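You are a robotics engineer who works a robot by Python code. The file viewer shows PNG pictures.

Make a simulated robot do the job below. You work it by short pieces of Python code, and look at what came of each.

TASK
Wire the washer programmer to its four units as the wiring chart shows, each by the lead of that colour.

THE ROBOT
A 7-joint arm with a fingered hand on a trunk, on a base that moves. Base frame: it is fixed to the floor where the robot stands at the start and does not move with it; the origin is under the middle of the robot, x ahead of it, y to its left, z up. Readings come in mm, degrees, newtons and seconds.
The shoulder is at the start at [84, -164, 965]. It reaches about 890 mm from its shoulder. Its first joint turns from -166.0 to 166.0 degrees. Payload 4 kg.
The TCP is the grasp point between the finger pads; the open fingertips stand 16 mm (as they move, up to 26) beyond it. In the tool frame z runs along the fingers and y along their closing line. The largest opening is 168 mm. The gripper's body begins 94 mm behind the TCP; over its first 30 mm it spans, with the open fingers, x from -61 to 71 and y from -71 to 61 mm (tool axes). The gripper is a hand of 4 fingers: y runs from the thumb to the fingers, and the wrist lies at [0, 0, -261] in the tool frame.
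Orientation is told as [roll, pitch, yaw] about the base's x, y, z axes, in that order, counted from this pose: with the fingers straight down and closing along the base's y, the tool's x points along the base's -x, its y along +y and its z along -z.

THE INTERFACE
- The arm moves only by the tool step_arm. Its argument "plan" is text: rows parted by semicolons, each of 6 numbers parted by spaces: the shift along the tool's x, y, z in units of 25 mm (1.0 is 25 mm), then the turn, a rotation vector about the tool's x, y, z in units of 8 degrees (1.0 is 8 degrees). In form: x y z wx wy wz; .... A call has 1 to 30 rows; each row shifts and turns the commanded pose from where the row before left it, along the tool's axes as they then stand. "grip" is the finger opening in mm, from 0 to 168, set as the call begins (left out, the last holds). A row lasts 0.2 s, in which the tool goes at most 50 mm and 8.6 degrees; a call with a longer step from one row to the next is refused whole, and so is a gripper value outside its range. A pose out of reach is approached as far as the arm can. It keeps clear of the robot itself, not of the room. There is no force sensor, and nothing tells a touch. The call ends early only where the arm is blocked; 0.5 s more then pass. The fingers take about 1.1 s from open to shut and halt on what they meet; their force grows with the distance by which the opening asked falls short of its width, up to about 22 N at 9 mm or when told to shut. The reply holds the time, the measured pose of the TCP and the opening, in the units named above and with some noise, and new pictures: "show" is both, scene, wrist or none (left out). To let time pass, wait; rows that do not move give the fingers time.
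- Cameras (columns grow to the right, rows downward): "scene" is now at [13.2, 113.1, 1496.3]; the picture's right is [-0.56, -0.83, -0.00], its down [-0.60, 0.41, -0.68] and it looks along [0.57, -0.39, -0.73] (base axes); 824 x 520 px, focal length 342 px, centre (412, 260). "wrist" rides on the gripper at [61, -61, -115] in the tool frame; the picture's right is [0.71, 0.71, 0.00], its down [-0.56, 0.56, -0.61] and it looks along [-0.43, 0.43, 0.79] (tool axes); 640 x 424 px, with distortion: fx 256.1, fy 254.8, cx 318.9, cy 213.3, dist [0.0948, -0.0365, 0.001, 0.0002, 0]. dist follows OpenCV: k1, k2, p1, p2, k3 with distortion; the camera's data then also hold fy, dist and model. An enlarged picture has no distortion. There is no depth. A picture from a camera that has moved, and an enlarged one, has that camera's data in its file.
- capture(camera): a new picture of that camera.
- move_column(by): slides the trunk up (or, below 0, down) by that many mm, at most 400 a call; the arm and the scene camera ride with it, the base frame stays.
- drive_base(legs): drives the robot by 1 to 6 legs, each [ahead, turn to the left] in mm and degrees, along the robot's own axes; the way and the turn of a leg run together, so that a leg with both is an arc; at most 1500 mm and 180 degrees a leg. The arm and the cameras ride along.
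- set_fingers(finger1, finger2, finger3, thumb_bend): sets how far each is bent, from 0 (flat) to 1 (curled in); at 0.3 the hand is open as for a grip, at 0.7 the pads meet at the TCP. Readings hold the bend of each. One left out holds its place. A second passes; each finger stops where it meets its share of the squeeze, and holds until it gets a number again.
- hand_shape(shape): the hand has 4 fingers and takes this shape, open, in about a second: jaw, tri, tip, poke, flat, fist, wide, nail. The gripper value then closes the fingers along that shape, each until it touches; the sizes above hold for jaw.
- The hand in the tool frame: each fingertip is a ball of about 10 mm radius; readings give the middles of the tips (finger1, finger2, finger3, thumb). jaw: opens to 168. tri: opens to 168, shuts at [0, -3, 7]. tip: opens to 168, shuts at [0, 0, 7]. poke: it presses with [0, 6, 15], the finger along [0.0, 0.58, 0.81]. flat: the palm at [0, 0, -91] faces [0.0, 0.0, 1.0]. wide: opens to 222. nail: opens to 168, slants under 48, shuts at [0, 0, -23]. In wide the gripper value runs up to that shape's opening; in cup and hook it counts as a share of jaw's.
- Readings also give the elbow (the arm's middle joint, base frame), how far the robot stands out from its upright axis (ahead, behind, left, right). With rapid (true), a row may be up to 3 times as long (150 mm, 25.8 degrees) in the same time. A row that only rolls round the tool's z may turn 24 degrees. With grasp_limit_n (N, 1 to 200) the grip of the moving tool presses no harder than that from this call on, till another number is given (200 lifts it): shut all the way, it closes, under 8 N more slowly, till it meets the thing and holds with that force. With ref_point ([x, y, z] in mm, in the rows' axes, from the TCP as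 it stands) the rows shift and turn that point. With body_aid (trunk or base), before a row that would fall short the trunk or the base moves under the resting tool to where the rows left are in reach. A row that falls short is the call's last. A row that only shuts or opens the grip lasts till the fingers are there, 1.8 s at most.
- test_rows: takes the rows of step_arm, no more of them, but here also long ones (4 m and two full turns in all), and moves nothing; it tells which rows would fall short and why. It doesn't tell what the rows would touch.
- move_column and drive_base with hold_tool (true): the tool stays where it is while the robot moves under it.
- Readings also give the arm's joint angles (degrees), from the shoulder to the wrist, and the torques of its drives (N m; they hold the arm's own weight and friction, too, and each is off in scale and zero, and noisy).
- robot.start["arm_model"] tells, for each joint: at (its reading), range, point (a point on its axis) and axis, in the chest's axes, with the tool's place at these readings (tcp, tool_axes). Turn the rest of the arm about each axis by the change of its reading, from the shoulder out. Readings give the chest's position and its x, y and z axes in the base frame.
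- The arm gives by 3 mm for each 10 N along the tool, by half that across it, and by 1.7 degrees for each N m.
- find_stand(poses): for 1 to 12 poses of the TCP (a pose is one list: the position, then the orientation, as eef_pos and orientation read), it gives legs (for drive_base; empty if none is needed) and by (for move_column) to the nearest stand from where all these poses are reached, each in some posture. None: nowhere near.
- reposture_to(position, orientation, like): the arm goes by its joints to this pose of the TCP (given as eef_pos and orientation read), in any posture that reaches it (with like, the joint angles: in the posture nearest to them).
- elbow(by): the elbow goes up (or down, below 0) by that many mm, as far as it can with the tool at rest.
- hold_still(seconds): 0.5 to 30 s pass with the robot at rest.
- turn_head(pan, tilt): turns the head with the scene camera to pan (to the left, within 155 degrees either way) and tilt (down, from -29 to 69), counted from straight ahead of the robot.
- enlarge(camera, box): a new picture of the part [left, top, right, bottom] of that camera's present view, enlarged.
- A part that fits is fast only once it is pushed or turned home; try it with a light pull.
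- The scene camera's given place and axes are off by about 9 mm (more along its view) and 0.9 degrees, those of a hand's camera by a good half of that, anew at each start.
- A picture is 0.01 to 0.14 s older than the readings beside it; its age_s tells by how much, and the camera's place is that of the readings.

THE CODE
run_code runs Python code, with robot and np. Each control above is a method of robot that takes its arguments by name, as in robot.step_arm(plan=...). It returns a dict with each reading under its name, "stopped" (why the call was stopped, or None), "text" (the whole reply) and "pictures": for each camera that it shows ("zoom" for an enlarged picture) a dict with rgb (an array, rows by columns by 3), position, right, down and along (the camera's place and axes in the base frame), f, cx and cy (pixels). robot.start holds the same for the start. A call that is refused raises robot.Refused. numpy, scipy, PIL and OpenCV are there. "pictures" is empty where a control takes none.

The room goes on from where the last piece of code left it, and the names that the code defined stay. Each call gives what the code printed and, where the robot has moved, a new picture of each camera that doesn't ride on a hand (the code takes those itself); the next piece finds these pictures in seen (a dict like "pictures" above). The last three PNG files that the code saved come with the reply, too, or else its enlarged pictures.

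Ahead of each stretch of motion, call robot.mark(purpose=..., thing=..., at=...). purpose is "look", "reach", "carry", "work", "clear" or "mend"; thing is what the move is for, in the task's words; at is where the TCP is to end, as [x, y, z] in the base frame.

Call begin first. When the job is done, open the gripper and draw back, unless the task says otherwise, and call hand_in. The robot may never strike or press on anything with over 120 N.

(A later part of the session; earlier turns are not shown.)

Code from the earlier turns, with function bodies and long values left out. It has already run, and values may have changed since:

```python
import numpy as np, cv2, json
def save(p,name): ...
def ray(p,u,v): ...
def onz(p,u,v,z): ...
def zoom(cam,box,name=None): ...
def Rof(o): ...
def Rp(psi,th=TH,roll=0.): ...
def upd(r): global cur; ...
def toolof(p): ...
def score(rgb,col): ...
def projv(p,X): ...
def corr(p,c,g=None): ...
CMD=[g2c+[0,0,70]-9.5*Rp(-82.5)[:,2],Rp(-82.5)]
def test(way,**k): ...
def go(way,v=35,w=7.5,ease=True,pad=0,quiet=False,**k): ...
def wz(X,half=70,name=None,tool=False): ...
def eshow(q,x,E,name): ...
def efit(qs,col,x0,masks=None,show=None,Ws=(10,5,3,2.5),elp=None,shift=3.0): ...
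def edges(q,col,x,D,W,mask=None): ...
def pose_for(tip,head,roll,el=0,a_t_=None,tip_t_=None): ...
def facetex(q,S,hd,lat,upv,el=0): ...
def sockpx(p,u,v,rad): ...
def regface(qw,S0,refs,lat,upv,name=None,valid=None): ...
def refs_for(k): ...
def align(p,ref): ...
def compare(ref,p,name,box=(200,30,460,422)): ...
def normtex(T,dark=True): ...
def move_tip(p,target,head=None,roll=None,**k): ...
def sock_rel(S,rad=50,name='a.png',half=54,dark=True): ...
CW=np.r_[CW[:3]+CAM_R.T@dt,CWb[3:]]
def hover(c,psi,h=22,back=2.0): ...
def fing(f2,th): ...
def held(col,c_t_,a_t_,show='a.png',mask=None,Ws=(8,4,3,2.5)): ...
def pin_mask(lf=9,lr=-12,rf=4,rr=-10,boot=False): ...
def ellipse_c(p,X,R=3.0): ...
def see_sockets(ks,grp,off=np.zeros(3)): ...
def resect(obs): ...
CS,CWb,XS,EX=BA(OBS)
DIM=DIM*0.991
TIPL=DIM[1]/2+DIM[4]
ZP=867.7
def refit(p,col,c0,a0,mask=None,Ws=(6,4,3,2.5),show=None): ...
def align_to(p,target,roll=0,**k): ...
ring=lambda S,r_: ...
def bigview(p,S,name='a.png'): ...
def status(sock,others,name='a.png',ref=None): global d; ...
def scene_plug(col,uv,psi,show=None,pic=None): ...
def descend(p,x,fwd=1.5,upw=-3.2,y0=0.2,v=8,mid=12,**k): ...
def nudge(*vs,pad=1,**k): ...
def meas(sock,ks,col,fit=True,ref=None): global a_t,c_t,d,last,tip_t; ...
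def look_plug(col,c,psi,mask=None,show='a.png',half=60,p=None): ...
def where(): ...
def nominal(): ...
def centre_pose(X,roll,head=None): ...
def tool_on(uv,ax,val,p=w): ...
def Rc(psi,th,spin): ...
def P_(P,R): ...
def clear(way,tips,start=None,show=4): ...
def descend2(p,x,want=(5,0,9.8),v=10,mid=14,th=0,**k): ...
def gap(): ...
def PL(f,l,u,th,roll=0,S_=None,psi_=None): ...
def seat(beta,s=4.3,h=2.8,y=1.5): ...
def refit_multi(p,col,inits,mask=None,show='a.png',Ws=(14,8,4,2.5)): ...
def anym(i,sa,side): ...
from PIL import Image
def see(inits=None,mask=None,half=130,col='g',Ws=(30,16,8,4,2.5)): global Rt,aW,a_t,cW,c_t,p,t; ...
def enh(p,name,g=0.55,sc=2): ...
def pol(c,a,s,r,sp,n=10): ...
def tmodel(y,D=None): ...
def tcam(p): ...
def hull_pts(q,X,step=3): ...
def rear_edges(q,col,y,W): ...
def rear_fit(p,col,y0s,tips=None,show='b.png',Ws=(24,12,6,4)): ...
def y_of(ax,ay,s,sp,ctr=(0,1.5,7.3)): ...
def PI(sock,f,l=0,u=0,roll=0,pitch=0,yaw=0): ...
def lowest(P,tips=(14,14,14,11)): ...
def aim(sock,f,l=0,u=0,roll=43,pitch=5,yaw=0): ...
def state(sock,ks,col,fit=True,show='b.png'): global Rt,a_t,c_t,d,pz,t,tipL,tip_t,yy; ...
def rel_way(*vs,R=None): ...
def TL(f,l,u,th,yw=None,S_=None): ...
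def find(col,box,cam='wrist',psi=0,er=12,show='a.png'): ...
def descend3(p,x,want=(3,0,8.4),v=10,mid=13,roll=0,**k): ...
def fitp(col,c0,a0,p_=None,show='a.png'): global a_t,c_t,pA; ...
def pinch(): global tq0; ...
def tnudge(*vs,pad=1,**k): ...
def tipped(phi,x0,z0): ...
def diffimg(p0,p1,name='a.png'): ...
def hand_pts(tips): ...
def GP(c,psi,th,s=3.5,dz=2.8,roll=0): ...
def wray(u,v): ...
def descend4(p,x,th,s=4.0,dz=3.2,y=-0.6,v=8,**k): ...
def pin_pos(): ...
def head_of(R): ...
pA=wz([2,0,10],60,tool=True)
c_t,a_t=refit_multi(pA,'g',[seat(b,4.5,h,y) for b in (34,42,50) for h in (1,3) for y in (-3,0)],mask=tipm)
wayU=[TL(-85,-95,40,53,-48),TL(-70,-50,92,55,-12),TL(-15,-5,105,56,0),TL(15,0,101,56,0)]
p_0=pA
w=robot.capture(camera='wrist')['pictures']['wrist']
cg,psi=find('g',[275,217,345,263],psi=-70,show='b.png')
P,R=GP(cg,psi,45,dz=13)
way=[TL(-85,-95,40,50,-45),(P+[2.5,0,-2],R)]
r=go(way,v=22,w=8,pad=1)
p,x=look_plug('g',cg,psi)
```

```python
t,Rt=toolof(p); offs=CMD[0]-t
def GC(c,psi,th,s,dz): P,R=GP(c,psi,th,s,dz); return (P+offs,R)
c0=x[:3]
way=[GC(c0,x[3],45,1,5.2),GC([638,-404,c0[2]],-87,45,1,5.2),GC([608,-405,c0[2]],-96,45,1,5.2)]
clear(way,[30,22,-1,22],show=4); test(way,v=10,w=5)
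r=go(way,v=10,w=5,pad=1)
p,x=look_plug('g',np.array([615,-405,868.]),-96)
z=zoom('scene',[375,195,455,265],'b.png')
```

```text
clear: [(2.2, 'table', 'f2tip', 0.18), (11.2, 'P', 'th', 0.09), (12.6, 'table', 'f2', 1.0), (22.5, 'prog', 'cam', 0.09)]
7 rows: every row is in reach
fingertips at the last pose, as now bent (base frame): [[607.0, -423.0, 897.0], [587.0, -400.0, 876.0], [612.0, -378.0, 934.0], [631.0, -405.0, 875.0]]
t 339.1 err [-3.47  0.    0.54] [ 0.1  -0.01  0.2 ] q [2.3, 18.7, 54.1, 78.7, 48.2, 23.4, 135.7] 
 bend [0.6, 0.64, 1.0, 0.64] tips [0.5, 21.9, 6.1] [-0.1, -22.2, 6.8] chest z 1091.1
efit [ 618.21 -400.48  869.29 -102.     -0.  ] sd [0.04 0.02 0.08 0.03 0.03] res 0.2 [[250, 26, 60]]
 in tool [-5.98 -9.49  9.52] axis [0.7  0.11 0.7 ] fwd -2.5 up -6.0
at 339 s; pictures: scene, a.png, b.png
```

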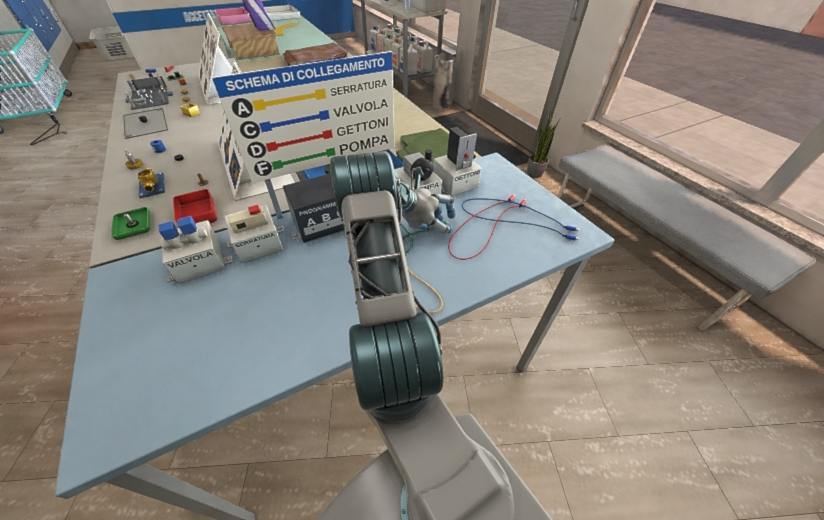

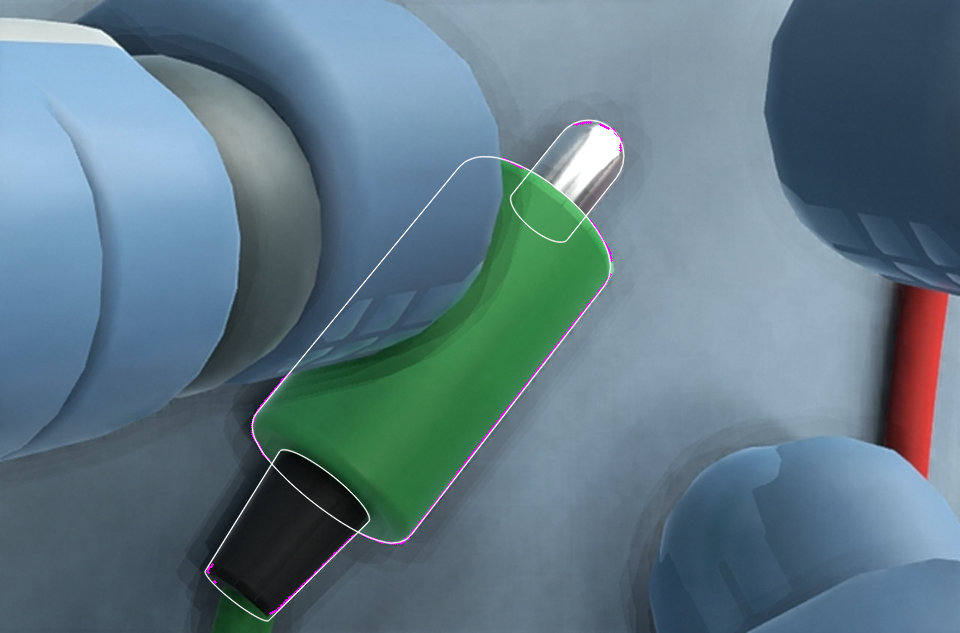

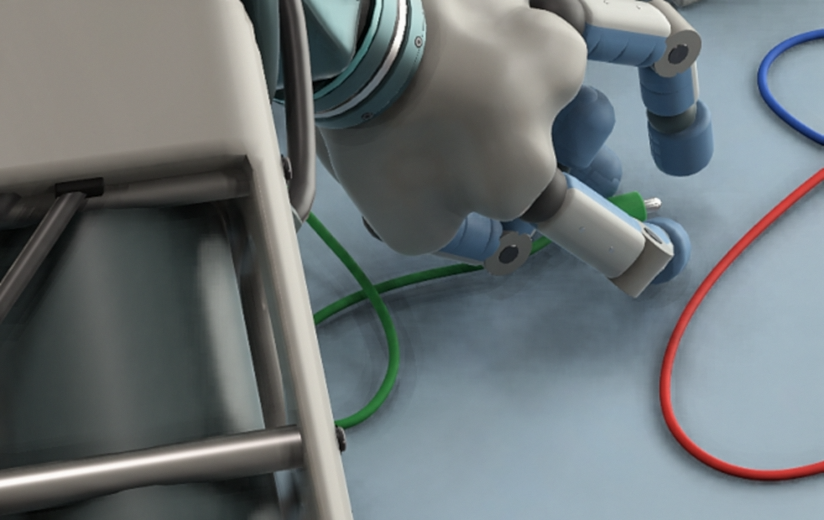

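```python
import inspect
print(DIM,TIPL,ZP)
print(CMD)
print({k:v for k,v in cur.items() if k not in ('text','pictures')})
s=robot.capture(camera='scene'); w=robot.capture(camera='wrist')
from PIL import Image
Image.fromarray(s['pictures']['scene']['rgb']).save('s.png'); Image.fromarray(w['pictures']['wrist']['rgb']).save('w.png')
```

```text
[ 6.93 26.37  1.14  2.65  9.05  3.99  2.77  9.89] 22.23130233423499 867.7
[array([ 611.87, -398.1 ,  877.96]), array([[-0.07, -0.99, -0.07],
       [-0.7 ,  0.1 , -0.7 ],
       [ 0.71,  0.  , -0.71]])]
{'stopped': None, 'clock': 339.1, 'eef_pos': [608.4, -398.1, 878.5], 'orientation': [0.0, 44.9, 84.2], 'finger_gap': 22.7, 'shape': 'fingers', 'bend': [0.6, 0.64, 1.0, 0.64], 'fingertips': [[30.2, 0.0, 5.5], [0.5, 21.9, 6.1], [24.3, 0.3, -52.0], [-0.1, -22.2, 6.8]], 'joint angles': [2.3, 18.7, 54.1, 78.7, 48.2, 23.4, 135.7], 'joint torques': [0.28, 0.92, -15.92, -4.82, 1.28, -0.83, -0.03], 'elbow': [443.8, -86.1, 1214.4], "joints allow a turn about the tool's z of": [70.0, -310.0], 'trunk travel left (down, up)': [-575.0, 15.0], 'robot x, y, heading': [-3.2, 1.7, 0.8], 'stands out': [696.0, 255.0, 267.0, 441.0], 'chest position': [-0.1, -0.0, 1091.1], 'chest axes': [[1.0, 0.009, 0.0001], [-0.009, 1.0, 0.0], [-0.0001, 0.0, 1.0]], 'head pan, tilt': [-34.3, 46.8]}
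at 339 s; pictures: s.png, w.png
```

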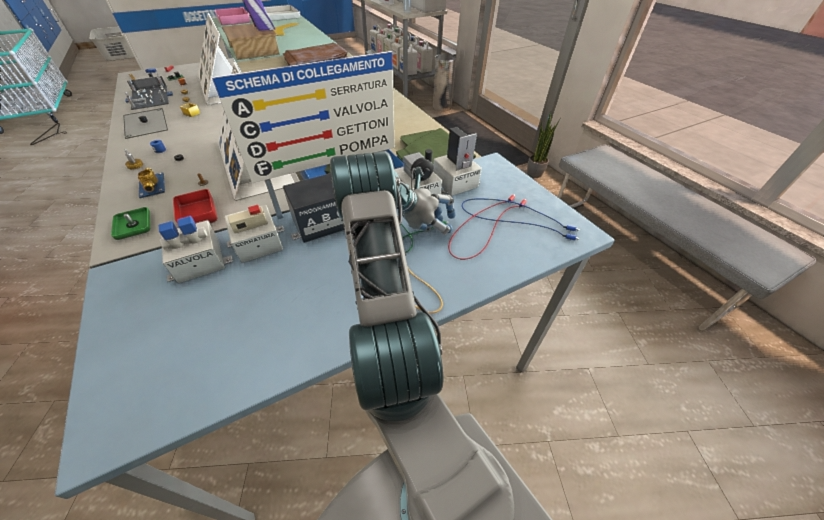

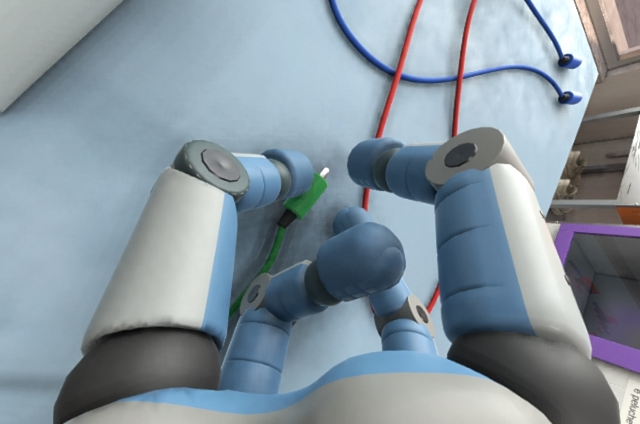

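```python
import dis,io
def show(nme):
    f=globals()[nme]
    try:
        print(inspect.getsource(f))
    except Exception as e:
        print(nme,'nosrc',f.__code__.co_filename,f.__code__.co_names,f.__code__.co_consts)
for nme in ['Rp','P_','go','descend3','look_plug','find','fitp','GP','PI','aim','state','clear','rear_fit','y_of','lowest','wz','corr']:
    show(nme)
print(robot.start.keys())
print(robot.start['text'] if 'text' in robot.start else '')
```

```text
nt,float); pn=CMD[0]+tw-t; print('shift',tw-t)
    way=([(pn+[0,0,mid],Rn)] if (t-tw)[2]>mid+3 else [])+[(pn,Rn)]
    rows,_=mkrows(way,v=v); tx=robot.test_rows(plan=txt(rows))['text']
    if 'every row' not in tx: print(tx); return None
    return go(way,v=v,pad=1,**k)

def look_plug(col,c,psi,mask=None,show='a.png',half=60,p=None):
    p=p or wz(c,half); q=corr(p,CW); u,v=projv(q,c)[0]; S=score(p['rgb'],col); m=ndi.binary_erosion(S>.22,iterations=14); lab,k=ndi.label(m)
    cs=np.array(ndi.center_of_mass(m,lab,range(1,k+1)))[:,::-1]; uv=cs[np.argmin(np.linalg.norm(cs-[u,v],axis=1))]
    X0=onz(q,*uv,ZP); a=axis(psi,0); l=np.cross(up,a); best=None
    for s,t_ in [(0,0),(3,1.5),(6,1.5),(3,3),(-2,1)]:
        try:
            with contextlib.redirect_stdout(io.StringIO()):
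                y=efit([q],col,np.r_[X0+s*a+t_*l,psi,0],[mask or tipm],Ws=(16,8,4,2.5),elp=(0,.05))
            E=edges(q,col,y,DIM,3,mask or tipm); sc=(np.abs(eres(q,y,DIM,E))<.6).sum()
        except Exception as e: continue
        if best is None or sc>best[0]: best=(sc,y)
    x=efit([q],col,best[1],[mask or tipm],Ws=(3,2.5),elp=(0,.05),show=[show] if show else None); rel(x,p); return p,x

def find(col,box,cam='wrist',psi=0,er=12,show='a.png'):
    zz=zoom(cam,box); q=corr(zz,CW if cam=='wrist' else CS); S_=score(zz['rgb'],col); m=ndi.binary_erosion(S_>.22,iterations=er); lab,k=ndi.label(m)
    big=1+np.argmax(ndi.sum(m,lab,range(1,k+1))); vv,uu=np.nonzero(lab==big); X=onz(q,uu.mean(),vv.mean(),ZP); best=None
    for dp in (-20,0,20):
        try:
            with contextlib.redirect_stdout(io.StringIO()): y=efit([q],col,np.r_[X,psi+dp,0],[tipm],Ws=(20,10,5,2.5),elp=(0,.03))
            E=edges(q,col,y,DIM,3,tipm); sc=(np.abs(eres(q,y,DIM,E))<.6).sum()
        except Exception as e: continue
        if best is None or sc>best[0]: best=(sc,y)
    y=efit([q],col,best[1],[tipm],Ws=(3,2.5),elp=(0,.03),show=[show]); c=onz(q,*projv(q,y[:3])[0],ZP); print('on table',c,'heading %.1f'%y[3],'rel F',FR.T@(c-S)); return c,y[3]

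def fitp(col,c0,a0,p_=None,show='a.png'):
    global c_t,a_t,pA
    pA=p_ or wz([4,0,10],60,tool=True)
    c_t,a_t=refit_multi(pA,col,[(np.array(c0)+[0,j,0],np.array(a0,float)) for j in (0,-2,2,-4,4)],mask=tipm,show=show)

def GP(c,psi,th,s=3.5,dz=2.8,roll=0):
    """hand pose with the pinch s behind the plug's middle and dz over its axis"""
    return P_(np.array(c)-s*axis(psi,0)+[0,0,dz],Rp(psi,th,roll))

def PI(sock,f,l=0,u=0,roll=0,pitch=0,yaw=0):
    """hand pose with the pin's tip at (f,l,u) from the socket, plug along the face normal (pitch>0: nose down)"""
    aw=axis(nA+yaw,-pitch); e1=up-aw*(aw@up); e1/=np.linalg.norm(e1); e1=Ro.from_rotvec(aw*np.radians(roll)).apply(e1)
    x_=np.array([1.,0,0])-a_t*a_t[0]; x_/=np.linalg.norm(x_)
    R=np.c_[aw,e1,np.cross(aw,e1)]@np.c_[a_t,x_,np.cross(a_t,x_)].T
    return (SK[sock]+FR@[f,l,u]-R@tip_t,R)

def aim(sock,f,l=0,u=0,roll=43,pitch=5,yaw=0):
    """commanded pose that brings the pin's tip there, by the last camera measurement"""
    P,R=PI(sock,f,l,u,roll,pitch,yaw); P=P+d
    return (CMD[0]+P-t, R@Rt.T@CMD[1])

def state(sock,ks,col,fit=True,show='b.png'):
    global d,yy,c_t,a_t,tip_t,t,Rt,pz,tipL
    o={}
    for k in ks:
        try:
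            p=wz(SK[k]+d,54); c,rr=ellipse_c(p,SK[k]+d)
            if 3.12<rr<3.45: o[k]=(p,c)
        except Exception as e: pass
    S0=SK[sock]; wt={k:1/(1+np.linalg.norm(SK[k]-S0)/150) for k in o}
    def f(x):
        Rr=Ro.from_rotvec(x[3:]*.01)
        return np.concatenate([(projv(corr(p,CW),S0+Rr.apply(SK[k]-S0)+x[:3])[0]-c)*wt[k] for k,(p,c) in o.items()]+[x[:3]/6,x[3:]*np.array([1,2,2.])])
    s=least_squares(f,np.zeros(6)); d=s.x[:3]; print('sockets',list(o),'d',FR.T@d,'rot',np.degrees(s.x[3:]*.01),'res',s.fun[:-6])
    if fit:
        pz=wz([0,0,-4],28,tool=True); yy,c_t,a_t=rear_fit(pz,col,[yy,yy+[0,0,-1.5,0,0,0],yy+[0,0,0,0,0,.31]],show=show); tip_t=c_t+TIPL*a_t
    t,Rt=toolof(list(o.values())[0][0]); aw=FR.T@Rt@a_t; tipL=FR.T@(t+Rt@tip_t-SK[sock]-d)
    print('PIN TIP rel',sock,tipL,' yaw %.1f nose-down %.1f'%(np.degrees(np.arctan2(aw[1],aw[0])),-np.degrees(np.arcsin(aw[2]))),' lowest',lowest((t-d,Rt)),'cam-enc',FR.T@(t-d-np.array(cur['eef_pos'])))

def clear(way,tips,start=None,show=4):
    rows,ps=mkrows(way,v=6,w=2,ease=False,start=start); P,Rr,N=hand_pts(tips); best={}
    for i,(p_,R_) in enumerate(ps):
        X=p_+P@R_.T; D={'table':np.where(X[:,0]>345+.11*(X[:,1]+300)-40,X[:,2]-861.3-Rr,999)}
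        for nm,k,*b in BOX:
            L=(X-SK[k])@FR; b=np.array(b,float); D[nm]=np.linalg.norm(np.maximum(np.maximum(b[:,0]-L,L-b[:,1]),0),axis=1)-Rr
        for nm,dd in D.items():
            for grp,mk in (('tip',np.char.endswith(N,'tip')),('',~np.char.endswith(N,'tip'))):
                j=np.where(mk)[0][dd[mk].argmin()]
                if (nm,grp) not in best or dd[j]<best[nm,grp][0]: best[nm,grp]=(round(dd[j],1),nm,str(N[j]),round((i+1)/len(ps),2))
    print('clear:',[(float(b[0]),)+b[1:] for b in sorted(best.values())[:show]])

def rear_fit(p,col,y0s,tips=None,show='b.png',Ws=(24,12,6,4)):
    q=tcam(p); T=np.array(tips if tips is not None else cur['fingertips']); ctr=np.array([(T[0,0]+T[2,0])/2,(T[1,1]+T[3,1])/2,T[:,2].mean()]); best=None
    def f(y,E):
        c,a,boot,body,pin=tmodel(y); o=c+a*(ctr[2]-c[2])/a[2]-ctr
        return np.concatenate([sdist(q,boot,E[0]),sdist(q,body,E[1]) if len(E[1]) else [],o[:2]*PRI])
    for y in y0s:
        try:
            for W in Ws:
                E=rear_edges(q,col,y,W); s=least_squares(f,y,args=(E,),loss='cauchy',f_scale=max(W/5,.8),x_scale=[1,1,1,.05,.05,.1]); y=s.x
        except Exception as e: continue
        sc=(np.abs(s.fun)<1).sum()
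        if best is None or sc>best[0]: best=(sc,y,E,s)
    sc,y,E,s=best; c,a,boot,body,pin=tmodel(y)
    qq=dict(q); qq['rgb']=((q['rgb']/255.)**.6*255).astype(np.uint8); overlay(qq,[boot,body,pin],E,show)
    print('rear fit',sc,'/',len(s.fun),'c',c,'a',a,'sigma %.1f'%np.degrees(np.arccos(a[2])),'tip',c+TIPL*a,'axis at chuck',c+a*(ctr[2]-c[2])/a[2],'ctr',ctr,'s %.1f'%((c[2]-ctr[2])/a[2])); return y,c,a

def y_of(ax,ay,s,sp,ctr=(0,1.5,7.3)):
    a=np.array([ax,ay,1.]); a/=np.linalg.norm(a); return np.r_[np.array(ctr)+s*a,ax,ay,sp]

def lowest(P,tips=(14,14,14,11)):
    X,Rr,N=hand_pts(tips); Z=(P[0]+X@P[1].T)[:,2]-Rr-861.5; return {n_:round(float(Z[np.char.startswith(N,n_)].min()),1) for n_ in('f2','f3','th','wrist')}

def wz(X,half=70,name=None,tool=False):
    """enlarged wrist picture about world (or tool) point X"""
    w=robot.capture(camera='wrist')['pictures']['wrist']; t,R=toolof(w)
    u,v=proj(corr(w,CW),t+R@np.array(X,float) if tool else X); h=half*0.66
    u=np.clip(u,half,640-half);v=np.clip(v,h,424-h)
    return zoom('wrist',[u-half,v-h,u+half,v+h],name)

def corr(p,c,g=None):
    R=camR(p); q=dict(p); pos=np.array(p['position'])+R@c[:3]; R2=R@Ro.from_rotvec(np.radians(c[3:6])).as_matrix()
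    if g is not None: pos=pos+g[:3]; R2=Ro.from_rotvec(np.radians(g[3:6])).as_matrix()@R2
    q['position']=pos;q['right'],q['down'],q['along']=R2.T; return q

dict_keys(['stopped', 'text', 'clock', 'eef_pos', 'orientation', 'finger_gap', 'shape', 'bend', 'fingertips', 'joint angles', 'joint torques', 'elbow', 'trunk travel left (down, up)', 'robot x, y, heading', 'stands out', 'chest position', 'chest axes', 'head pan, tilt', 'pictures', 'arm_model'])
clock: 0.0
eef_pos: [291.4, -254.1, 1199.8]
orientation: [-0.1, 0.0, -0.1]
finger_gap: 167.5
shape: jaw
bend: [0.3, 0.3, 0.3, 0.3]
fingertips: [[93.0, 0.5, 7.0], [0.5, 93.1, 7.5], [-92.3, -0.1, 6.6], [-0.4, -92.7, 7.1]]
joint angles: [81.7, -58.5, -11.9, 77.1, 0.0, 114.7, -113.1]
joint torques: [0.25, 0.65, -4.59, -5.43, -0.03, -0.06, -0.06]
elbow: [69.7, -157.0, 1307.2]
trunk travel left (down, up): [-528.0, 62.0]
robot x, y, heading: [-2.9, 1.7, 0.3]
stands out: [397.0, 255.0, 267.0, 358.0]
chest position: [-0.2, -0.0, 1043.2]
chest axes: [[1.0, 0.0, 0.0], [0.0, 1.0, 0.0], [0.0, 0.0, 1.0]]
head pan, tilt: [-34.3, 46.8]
at 339 s; pictures: none, as the robot has not moved
```

```python
CMD[:]=[np.array(cur['eef_pos'],float),Rof(cur['orientation'])]
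c0=np.array([618,-400,ZP])
way=[(CMD[0]+[0,0,22],CMD[1]),(np.array([603,-397,925.]),Rp(-102,0))]
test(way); clear(way,[30,22,-1,22])
clear([(np.array([603,-397,926.]),Rp(-102,0))],[126,94,126,94],start=way[-1])
```

```text
8 rows: every row is in reach
fingertips at the last pose, as now bent (base frame): [[598.0, -426.0, 921.0], [583.0, -392.0, 921.0], [600.0, -420.0, 979.0], [626.0, -402.0, 920.0]]
clear: [(8.6, 'table', 'f2tip', 0.04), (19.0, 'table', 'f2', 0.04), (49.4, 'inlet', 'cam', 0.04), (49.6, 'P', 'th', 0.11)]
clear: [(21.3, 'P', 'thtip', 1.0), (25.7, 'P', 'th', 1.0), (27.3, 'inlet', 'th', 1.0), (29.3, 'inlet', 'thtip', 1.0)]
at 339 s; pictures: scene
```

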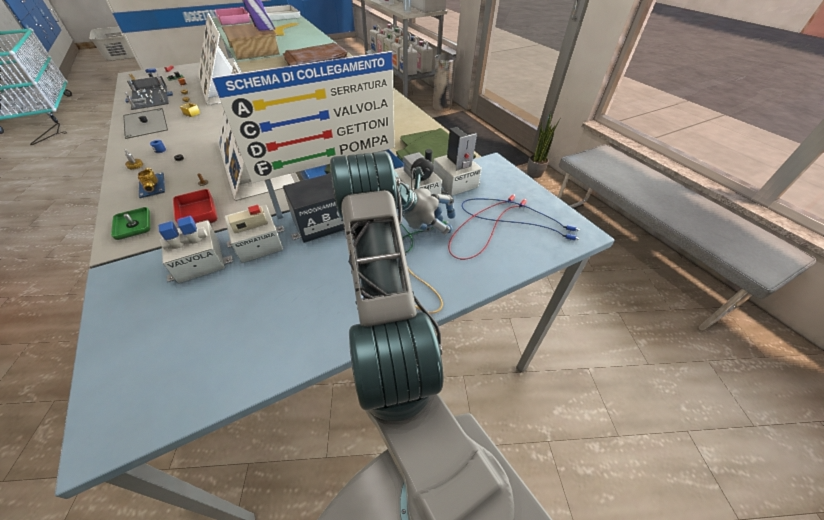

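```python
robot.mark(purpose='reach',thing='second green plug',at=[618,-400,852+16])
way=[(CMD[0]+[0,0,20],CMD[1]),(np.array([606,-397,915.]),Rp(-102,0))]
go(way)
r=upd(robot.hand_shape(shape='nail')); print(r['fingertips'],r['finger_gap'],r['bend'],r['stopped'])
w=robot.capture(camera='wrist')['pictures']['wrist']; save(w,'w.png')
```

```text
t 341.4 err [ 1.2 -0.5  2.1] [-0.17  0.14 -0.  ] q [20.1, 21.4, 54.0, 50.8, 0.8, 75.2, 150.2] 
 bend [0.6, 0.64, 1.0, 0.64] tips [0.5, 21.9, 6.1] [-0.1, -22.2, 6.8] chest z 1091.1
[[114.8, -0.1, -5.4], [-0.3, 90.8, 7.5], [-119.9, 0.2, -8.5], [-0.2, -91.6, 6.7]] 166.3 [0.13, 0.31, 0.09, 0.3] None
at 342 s; pictures: scene, w.png
```

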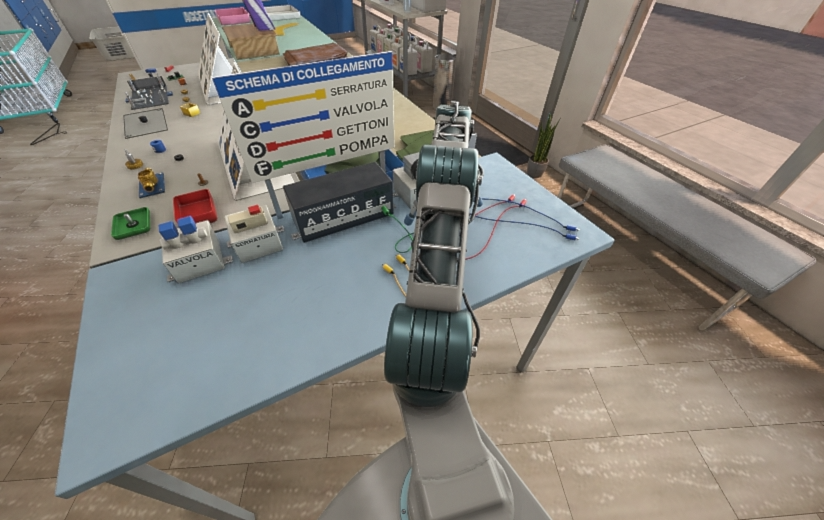

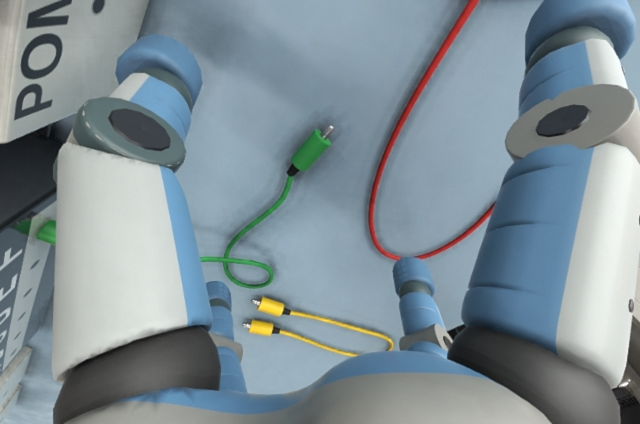

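```python
p,x=look_plug('g',np.array([620,-400,ZP]),-102,half=55); print(x)
```

```text
efit [ 621.05 -404.47  868.73  -97.76    0.01] sd [0.02 0.04 0.09 0.04 0.04] res 0.29 [[375, 56, 103]]
 in tool [  2.73 -15.41  47.74] axis [ 1.   -0.07  0.  ] fwd 30.7 up -26.9
[ 621.05 -404.47  868.73  -97.76    0.01]
at 342 s; pictures: a.png
```

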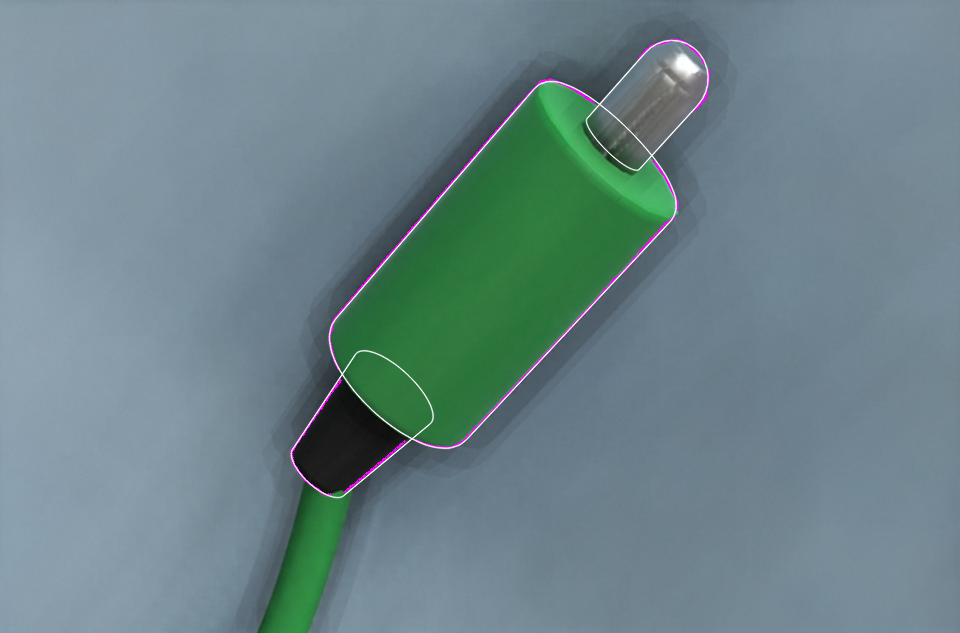

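```python
r=descend3(p,x,want=(2,0,18),v=8,mid=8,grip=24,grasp_limit_n=200)
print(r['fingertips'],r['finger_gap'],r['bend'])
w=robot.capture(camera='wrist')['pictures']['wrist']; save(w,'w.png')
pp=wz([0,0,0],70,'z.png',tool=True)
```

```text
shift [ 14.75  -4.05 -29.72]
t 344.2 err [ 0.05 -1.05  1.22] [-0.18  0.32 -0.18] q [22.7, 17.3, 60.8, 44.4, 0.7, 75.0, 147.9] 
 bend [0.05, 0.64, 0.05, 0.45] tips [-0.1, 31.7, -18.8] [0.1, -29.2, -21.7] chest z 1091.1
[[124.3, 0.8, -11.7], [-0.1, 31.7, -18.8], [-124.3, 0.6, -11.7], [0.1, -29.2, -21.7]] 45.0 [0.05, 0.64, 0.05, 0.45]
at 345 s; pictures: scene, w.png, z.png
```

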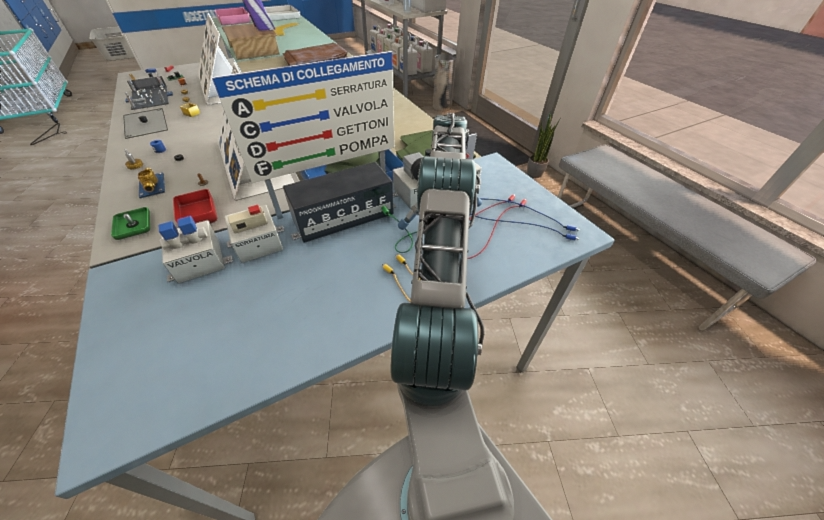

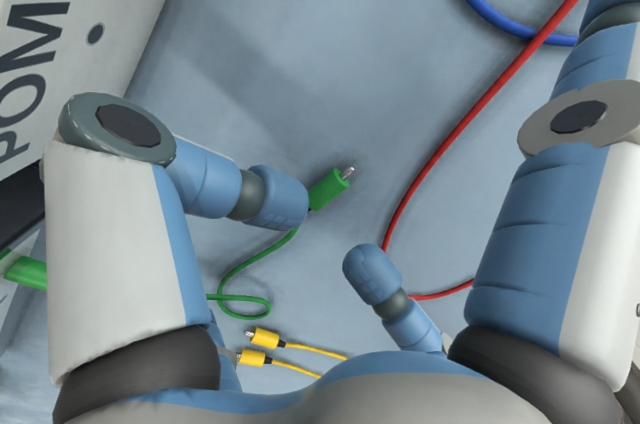

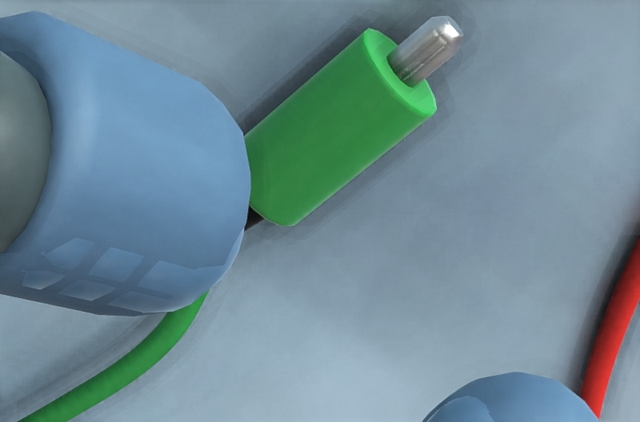

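```python
r=robot.capture(camera='wrist'); print(r['text'])
```

```text
taken
at 345 s; pictures: none, as the robot has not moved
```

```python
r=upd(robot.hold_still(seconds=0.5)); print(r['fingertips'],r['finger_gap'],r['bend'],r['eef_pos'])
w=robot.capture(camera='wrist')['pictures']['wrist']; save(w,'w.png')
pp=wz([0,0,-20],80,'z.png',tool=True)
s=zoom('scene',[385,170,505,270],'s.png')
```

```text
[[122.8, 0.3, -11.9], [0.2, 20.8, -24.5], [-123.4, -0.3, -11.4], [0.4, -19.9, -24.4]] 24.1 [0.05, 0.72, 0.05, 0.49] [620.8, -402.1, 886.6]
at 345 s; pictures: scene, w.png, z.png, s.png
```

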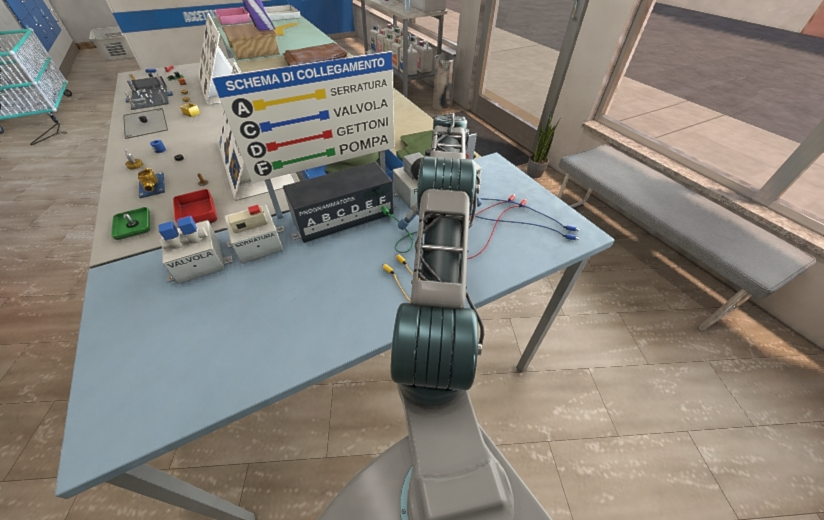

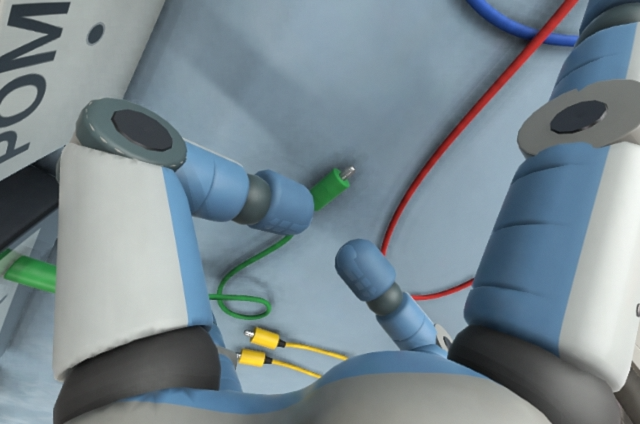

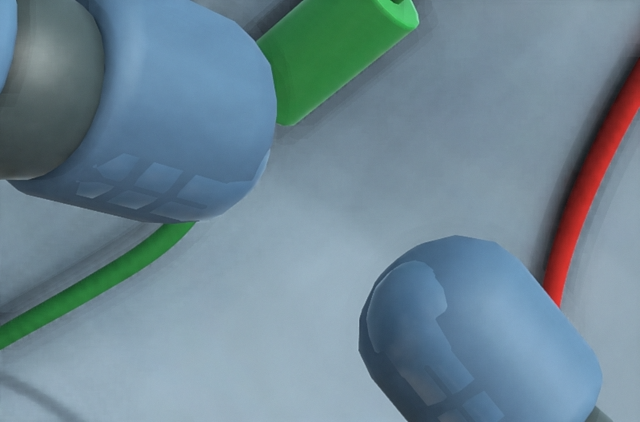

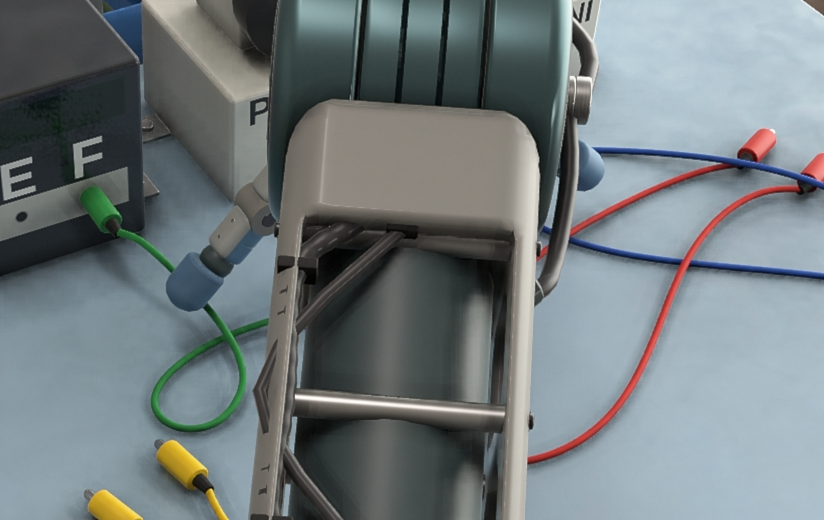

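```python
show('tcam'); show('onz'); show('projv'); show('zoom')
pa=zoom('wrist',[160,120,330,250],'a.png'); pb=zoom('wrist',[310,220,480,350],'b.png')
print(pa['rgb'].shape)
import json
am=robot.start['arm_model']; print(am.keys() if isinstance(am,dict) else type(am))
```

```text
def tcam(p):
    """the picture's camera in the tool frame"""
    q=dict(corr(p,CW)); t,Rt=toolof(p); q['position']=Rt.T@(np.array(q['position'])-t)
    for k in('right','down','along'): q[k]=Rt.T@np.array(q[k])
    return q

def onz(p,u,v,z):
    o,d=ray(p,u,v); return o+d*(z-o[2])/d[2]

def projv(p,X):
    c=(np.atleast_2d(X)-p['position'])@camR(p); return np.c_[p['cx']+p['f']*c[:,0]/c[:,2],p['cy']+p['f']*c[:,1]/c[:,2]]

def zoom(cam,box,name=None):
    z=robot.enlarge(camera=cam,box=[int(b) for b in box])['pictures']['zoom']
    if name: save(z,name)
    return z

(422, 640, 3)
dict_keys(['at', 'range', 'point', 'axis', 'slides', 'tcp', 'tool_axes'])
at 345 s; pictures: a.png, b.png
```

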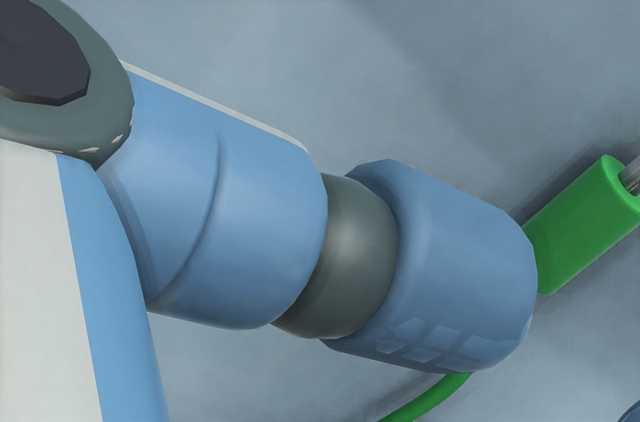

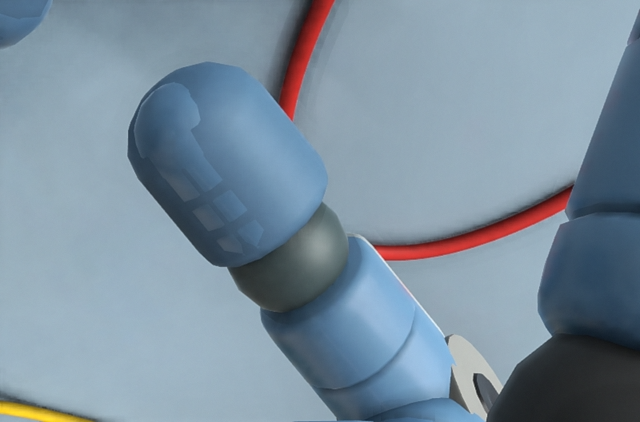

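```python
def onx(q,u,v,x=0):
    o,d=ray(q,u,v); return o+d*(x-o[0])/d[0]
qa,qb=tcam(pa),tcam(pb)
print('f2 joint',onx(qb,289,253),'tip proj',projv(qb,np.array(cur['fingertips'][1])),'tip est',onx(qb,200,135))
print('th joint',onx(qa,322,255),'tip proj',projv(qa,np.array(cur['fingertips'][3])),'tip est',onx(qa,445,280))
print(qa['f'],qb['f'])
# silhouettes of tip ball
def circ(q,c,r):
    o=np.array(q['position']); d=c-o; D=np.linalg.norm(d); d/=D; e1=np.cross(d,[0,0,1.]); e1/=np.linalg.norm(e1); e2=np.cross(d,e1)
    th=np.linspace(0,2*np.pi,60); return c+r*(np.outer(np.cos(th),e1)+np.outer(np.sin(th),e2))
from PIL import ImageDraw
for q,i,nm in((qa,3,'a.png'),(qb,1,'b.png')):
    im=Image.fromarray(q['rgb']); dr=ImageDraw.Draw(im); uv=projv(q,circ(q,np.array(cur['fingertips'][i]),9.5)); dr.line([tuple(a) for a in uv],fill='yellow'); im.save(nm)
```

```text
f2 joint [  0.    43.24 -35.23] tip proj [[190.61 132.42]] tip est [  0.    23.55 -23.17]
th joint [  0.   -42.5  -33.93] tip proj [[475.11 309.97]] tip est [  0.   -25.27 -22.25]
834.9 847.4
at 345 s; pictures: a.png, b.png
```

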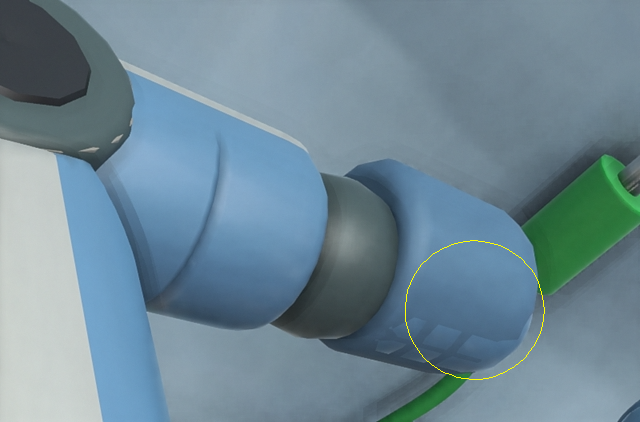

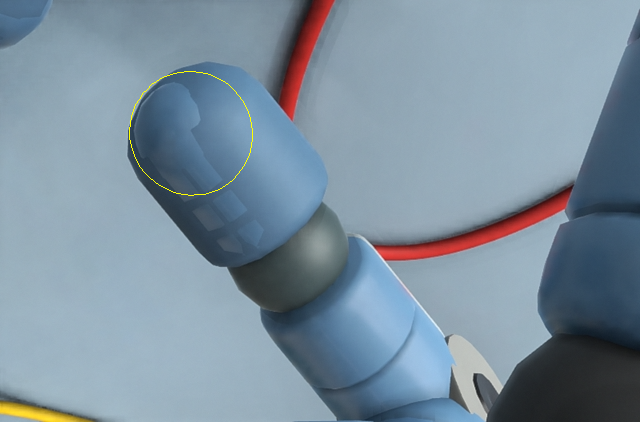

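```python
tq0=np.array(cur['joint torques'])
r=tnudge([0,0,0.3],pad=0,grasp_limit_n=5)
def rd(r): print(r['clock'],r['shape'],r['bend'],r['fingertips'],r['finger_gap'])
rd(r)
r=upd(robot.set_fingers(finger2=0.645,thumb_bend=0.645)); rd(r)
for i in range(5):
    if min(r['fingertips'][1][2],r['fingertips'][3][2])>5: break
    r=upd(robot.hold_still(seconds=0.5)); rd(r)
w=robot.capture(camera='wrist')['pictures']['wrist']; save(w,'w.png')
```

```text
t 345.4 None err [ 0.14 -0.94  1.52] tips [0.3, 21.1, -23.6] [-0.1, -21.0, -23.6] dq [ 0.02  0.06  0.1   0.07 -0.02 -0.01  0.04]
345.4 nail [0.05, 0.72, 0.05, 0.49] [[124.0, -0.5, -11.9], [0.3, 21.1, -23.6], [-124.2, -0.2, -12.7], [-0.1, -21.0, -23.6]] 23.6
346.7 fingers [0.04, 0.73, 0.04, 0.55] [[124.2, -0.9, -12.3], [0.7, 18.9, -21.4], [-124.2, -0.2, -12.7], [0.2, -14.9, -20.2]] 109.8
347.2 fingers [0.04, 0.73, 0.04, 0.58] [[124.2, -0.9, -12.3], [-0.5, 16.8, -19.5], [-124.2, -0.2, -12.7], [-0.1, -12.4, -18.3]] 109.5
347.7 fingers [0.04, 0.73, 0.04, 0.6] [[124.2, -0.9, -12.3], [0.3, 15.8, -19.2], [-124.2, -0.2, -12.7], [-0.2, -8.7, -16.6]] 109.3
348.2 fingers [0.04, 0.74, 0.04, 0.62] [[124.2, -0.9, -12.3], [0.5, 14.8, -17.6], [-124.2, -0.2, -12.7], [-0.4, -5.8, -15.0]] 109.0
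348.7 fingers [0.04, 0.74, 0.04, 0.64] [[124.2, -0.9, -12.3], [0.0, 13.7, -15.9], [-124.2, -0.2, -12.7], [-0.1, -5.4, -12.4]] 108.9
349.2 fingers [0.04, 0.74, 0.04, 0.64] [[124.2, -0.9, -12.3], [-0.3, 13.0, -14.8], [-124.2, -0.2, -12.7], [0.1, -7.3, -8.2]] 109.0
at 349 s; pictures: scene, w.png
```

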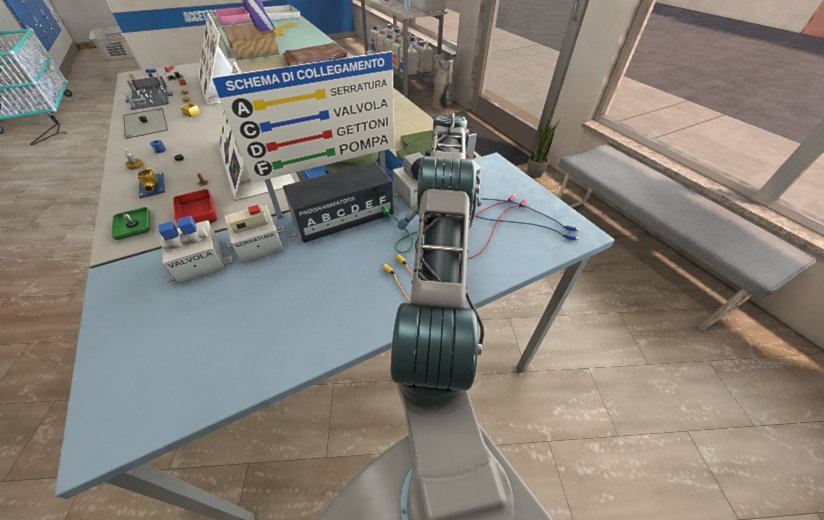

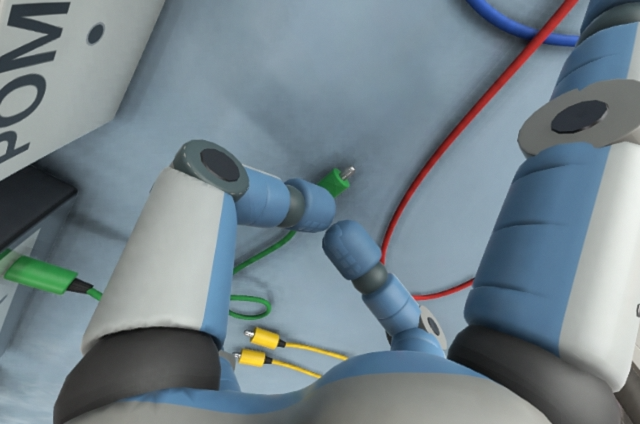

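```python
r=nudge([0,0,10],[0,0,8],pad=0,grasp_limit_n=200); rd(r)
r=upd(robot.hand_shape(shape='poke')); rd(r)
r=upd(robot.hold_still(seconds=0.5)); rd(r)
w=robot.capture(camera='wrist')['pictures']['wrist']; save(w,'w.png')
s=zoom('scene',[385,150,505,250],'s.png')
```

```text
t 350.1 None err [ 1.97 -1.16  1.62] tips [0.1, 4.4, -13.1] [0.2, -20.4, 5.5] dq [ 0.44 -0.28  0.44 -0.34 -0.09  0.06  0.04]
350.1 fingers [0.04, 0.77, 0.04, 0.64] [[124.2, -0.9, -12.3], [0.1, 4.4, -13.1], [-124.2, -0.2, -12.7], [0.2, -20.4, 5.5]] 112.6
351.7 poke [0.72, 0.73, 0.73, 0.7] [[20.5, -0.3, -21.8], [0.5, 19.3, -23.3], [-20.4, 0.5, -24.2], [0.2, 4.9, 4.8]] 0.0
352.2 poke [0.73, 0.73, 0.73, 0.7] [[20.8, 0.0, -25.0], [-0.1, 21.0, -26.0], [-20.7, -0.3, -25.3], [0.6, -0.2, 6.9]] 0.0
at 352 s; pictures: scene, w.png, s.png
```

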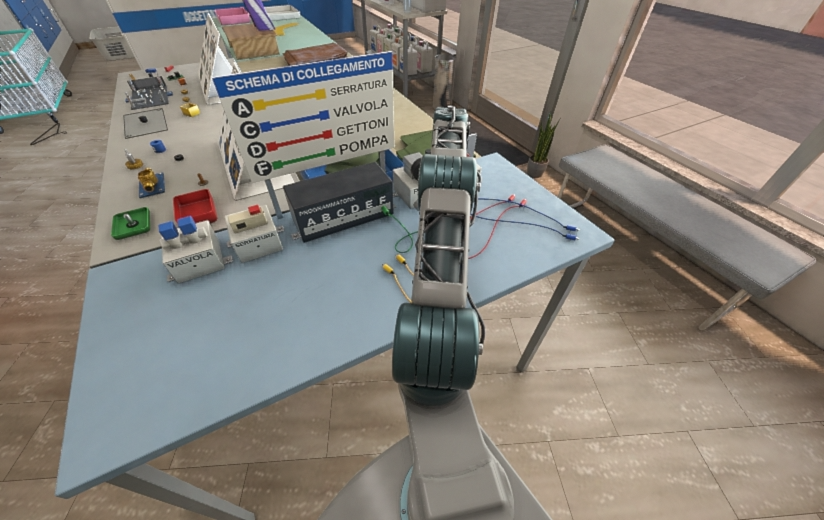

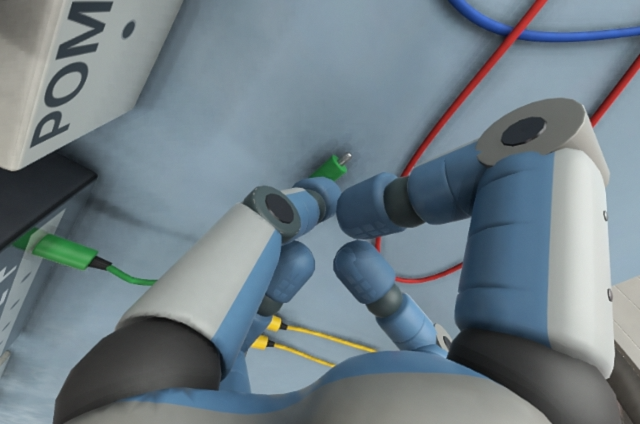

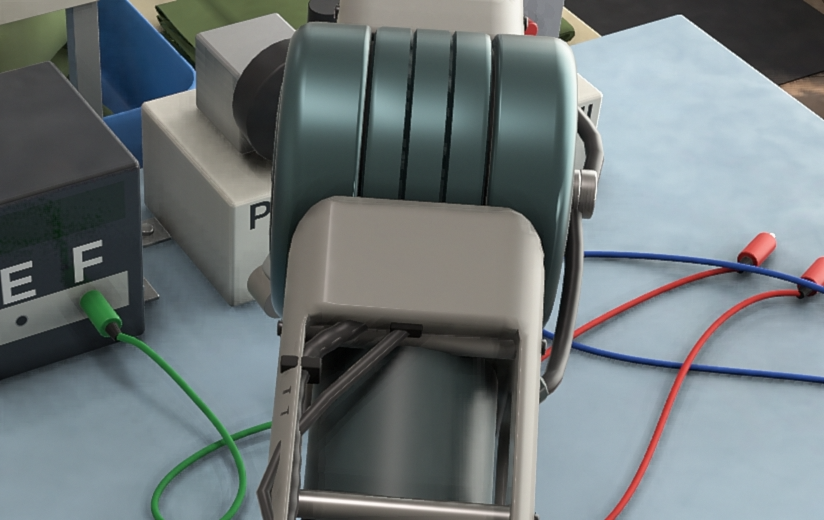

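```python
from scipy import ndimage as ndi
def cable_pts(p,col,z=864.3,thr=.2,cam='wrist'):
    q=corr(p,CW if cam=='wrist' else CS); S_=score(p['rgb'],col); m=S_>thr
    dt=ndi.distance_transform_edt(m); rid=(dt>=ndi.maximum_filter(dt,3)-0.3)&(dt>1.5)
    vv,uu=np.nonzero(rid); return np.array([onz(q,u,v,z) for u,v in zip(uu,vv)]),np.c_[uu,vv],dt[rid]
pr=zoom('wrist',[290,20,560,200],'a.png')
X,uv,dt=cable_pts(pr,'r'); o=np.argsort(X[:,1]); print(np.round(X[o][::len(o)//14],1))
q=corr(pr,CW); dist=(X-q['position'])@q['along']; print('dia',np.median(2*dt*dist/q['f']))
pk=zoom('wrist',[440,70,640,202],'b.png'); qk=tcam(pk)
print(cur['eef_pos'])
```

```text
[[ 597.7 -522.   864.3]
 [ 596.2 -516.4  864.3]
 [ 595.7 -512.2  864.3]
 [ 594.9 -507.6  864.3]
 [ 593.8 -501.3  864.3]
 [ 593.1 -496.9  864.3]
 [ 592.5 -493.   864.3]
 [ 591.7 -488.1  864.3]
 [ 590.6 -480.8  864.3]
 [ 589.5 -475.   864.3]
 [ 588.2 -468.7  864.3]
 [ 585.8 -457.8  864.3]
 [ 584.3 -451.7  864.3]
 [ 582.8 -445.6  864.3]
 [ 579.6 -435.4  864.3]]
dia 4.178102350911857
[622.8, -402.2, 904.3]
at 352 s; pictures: a.png, b.png
```

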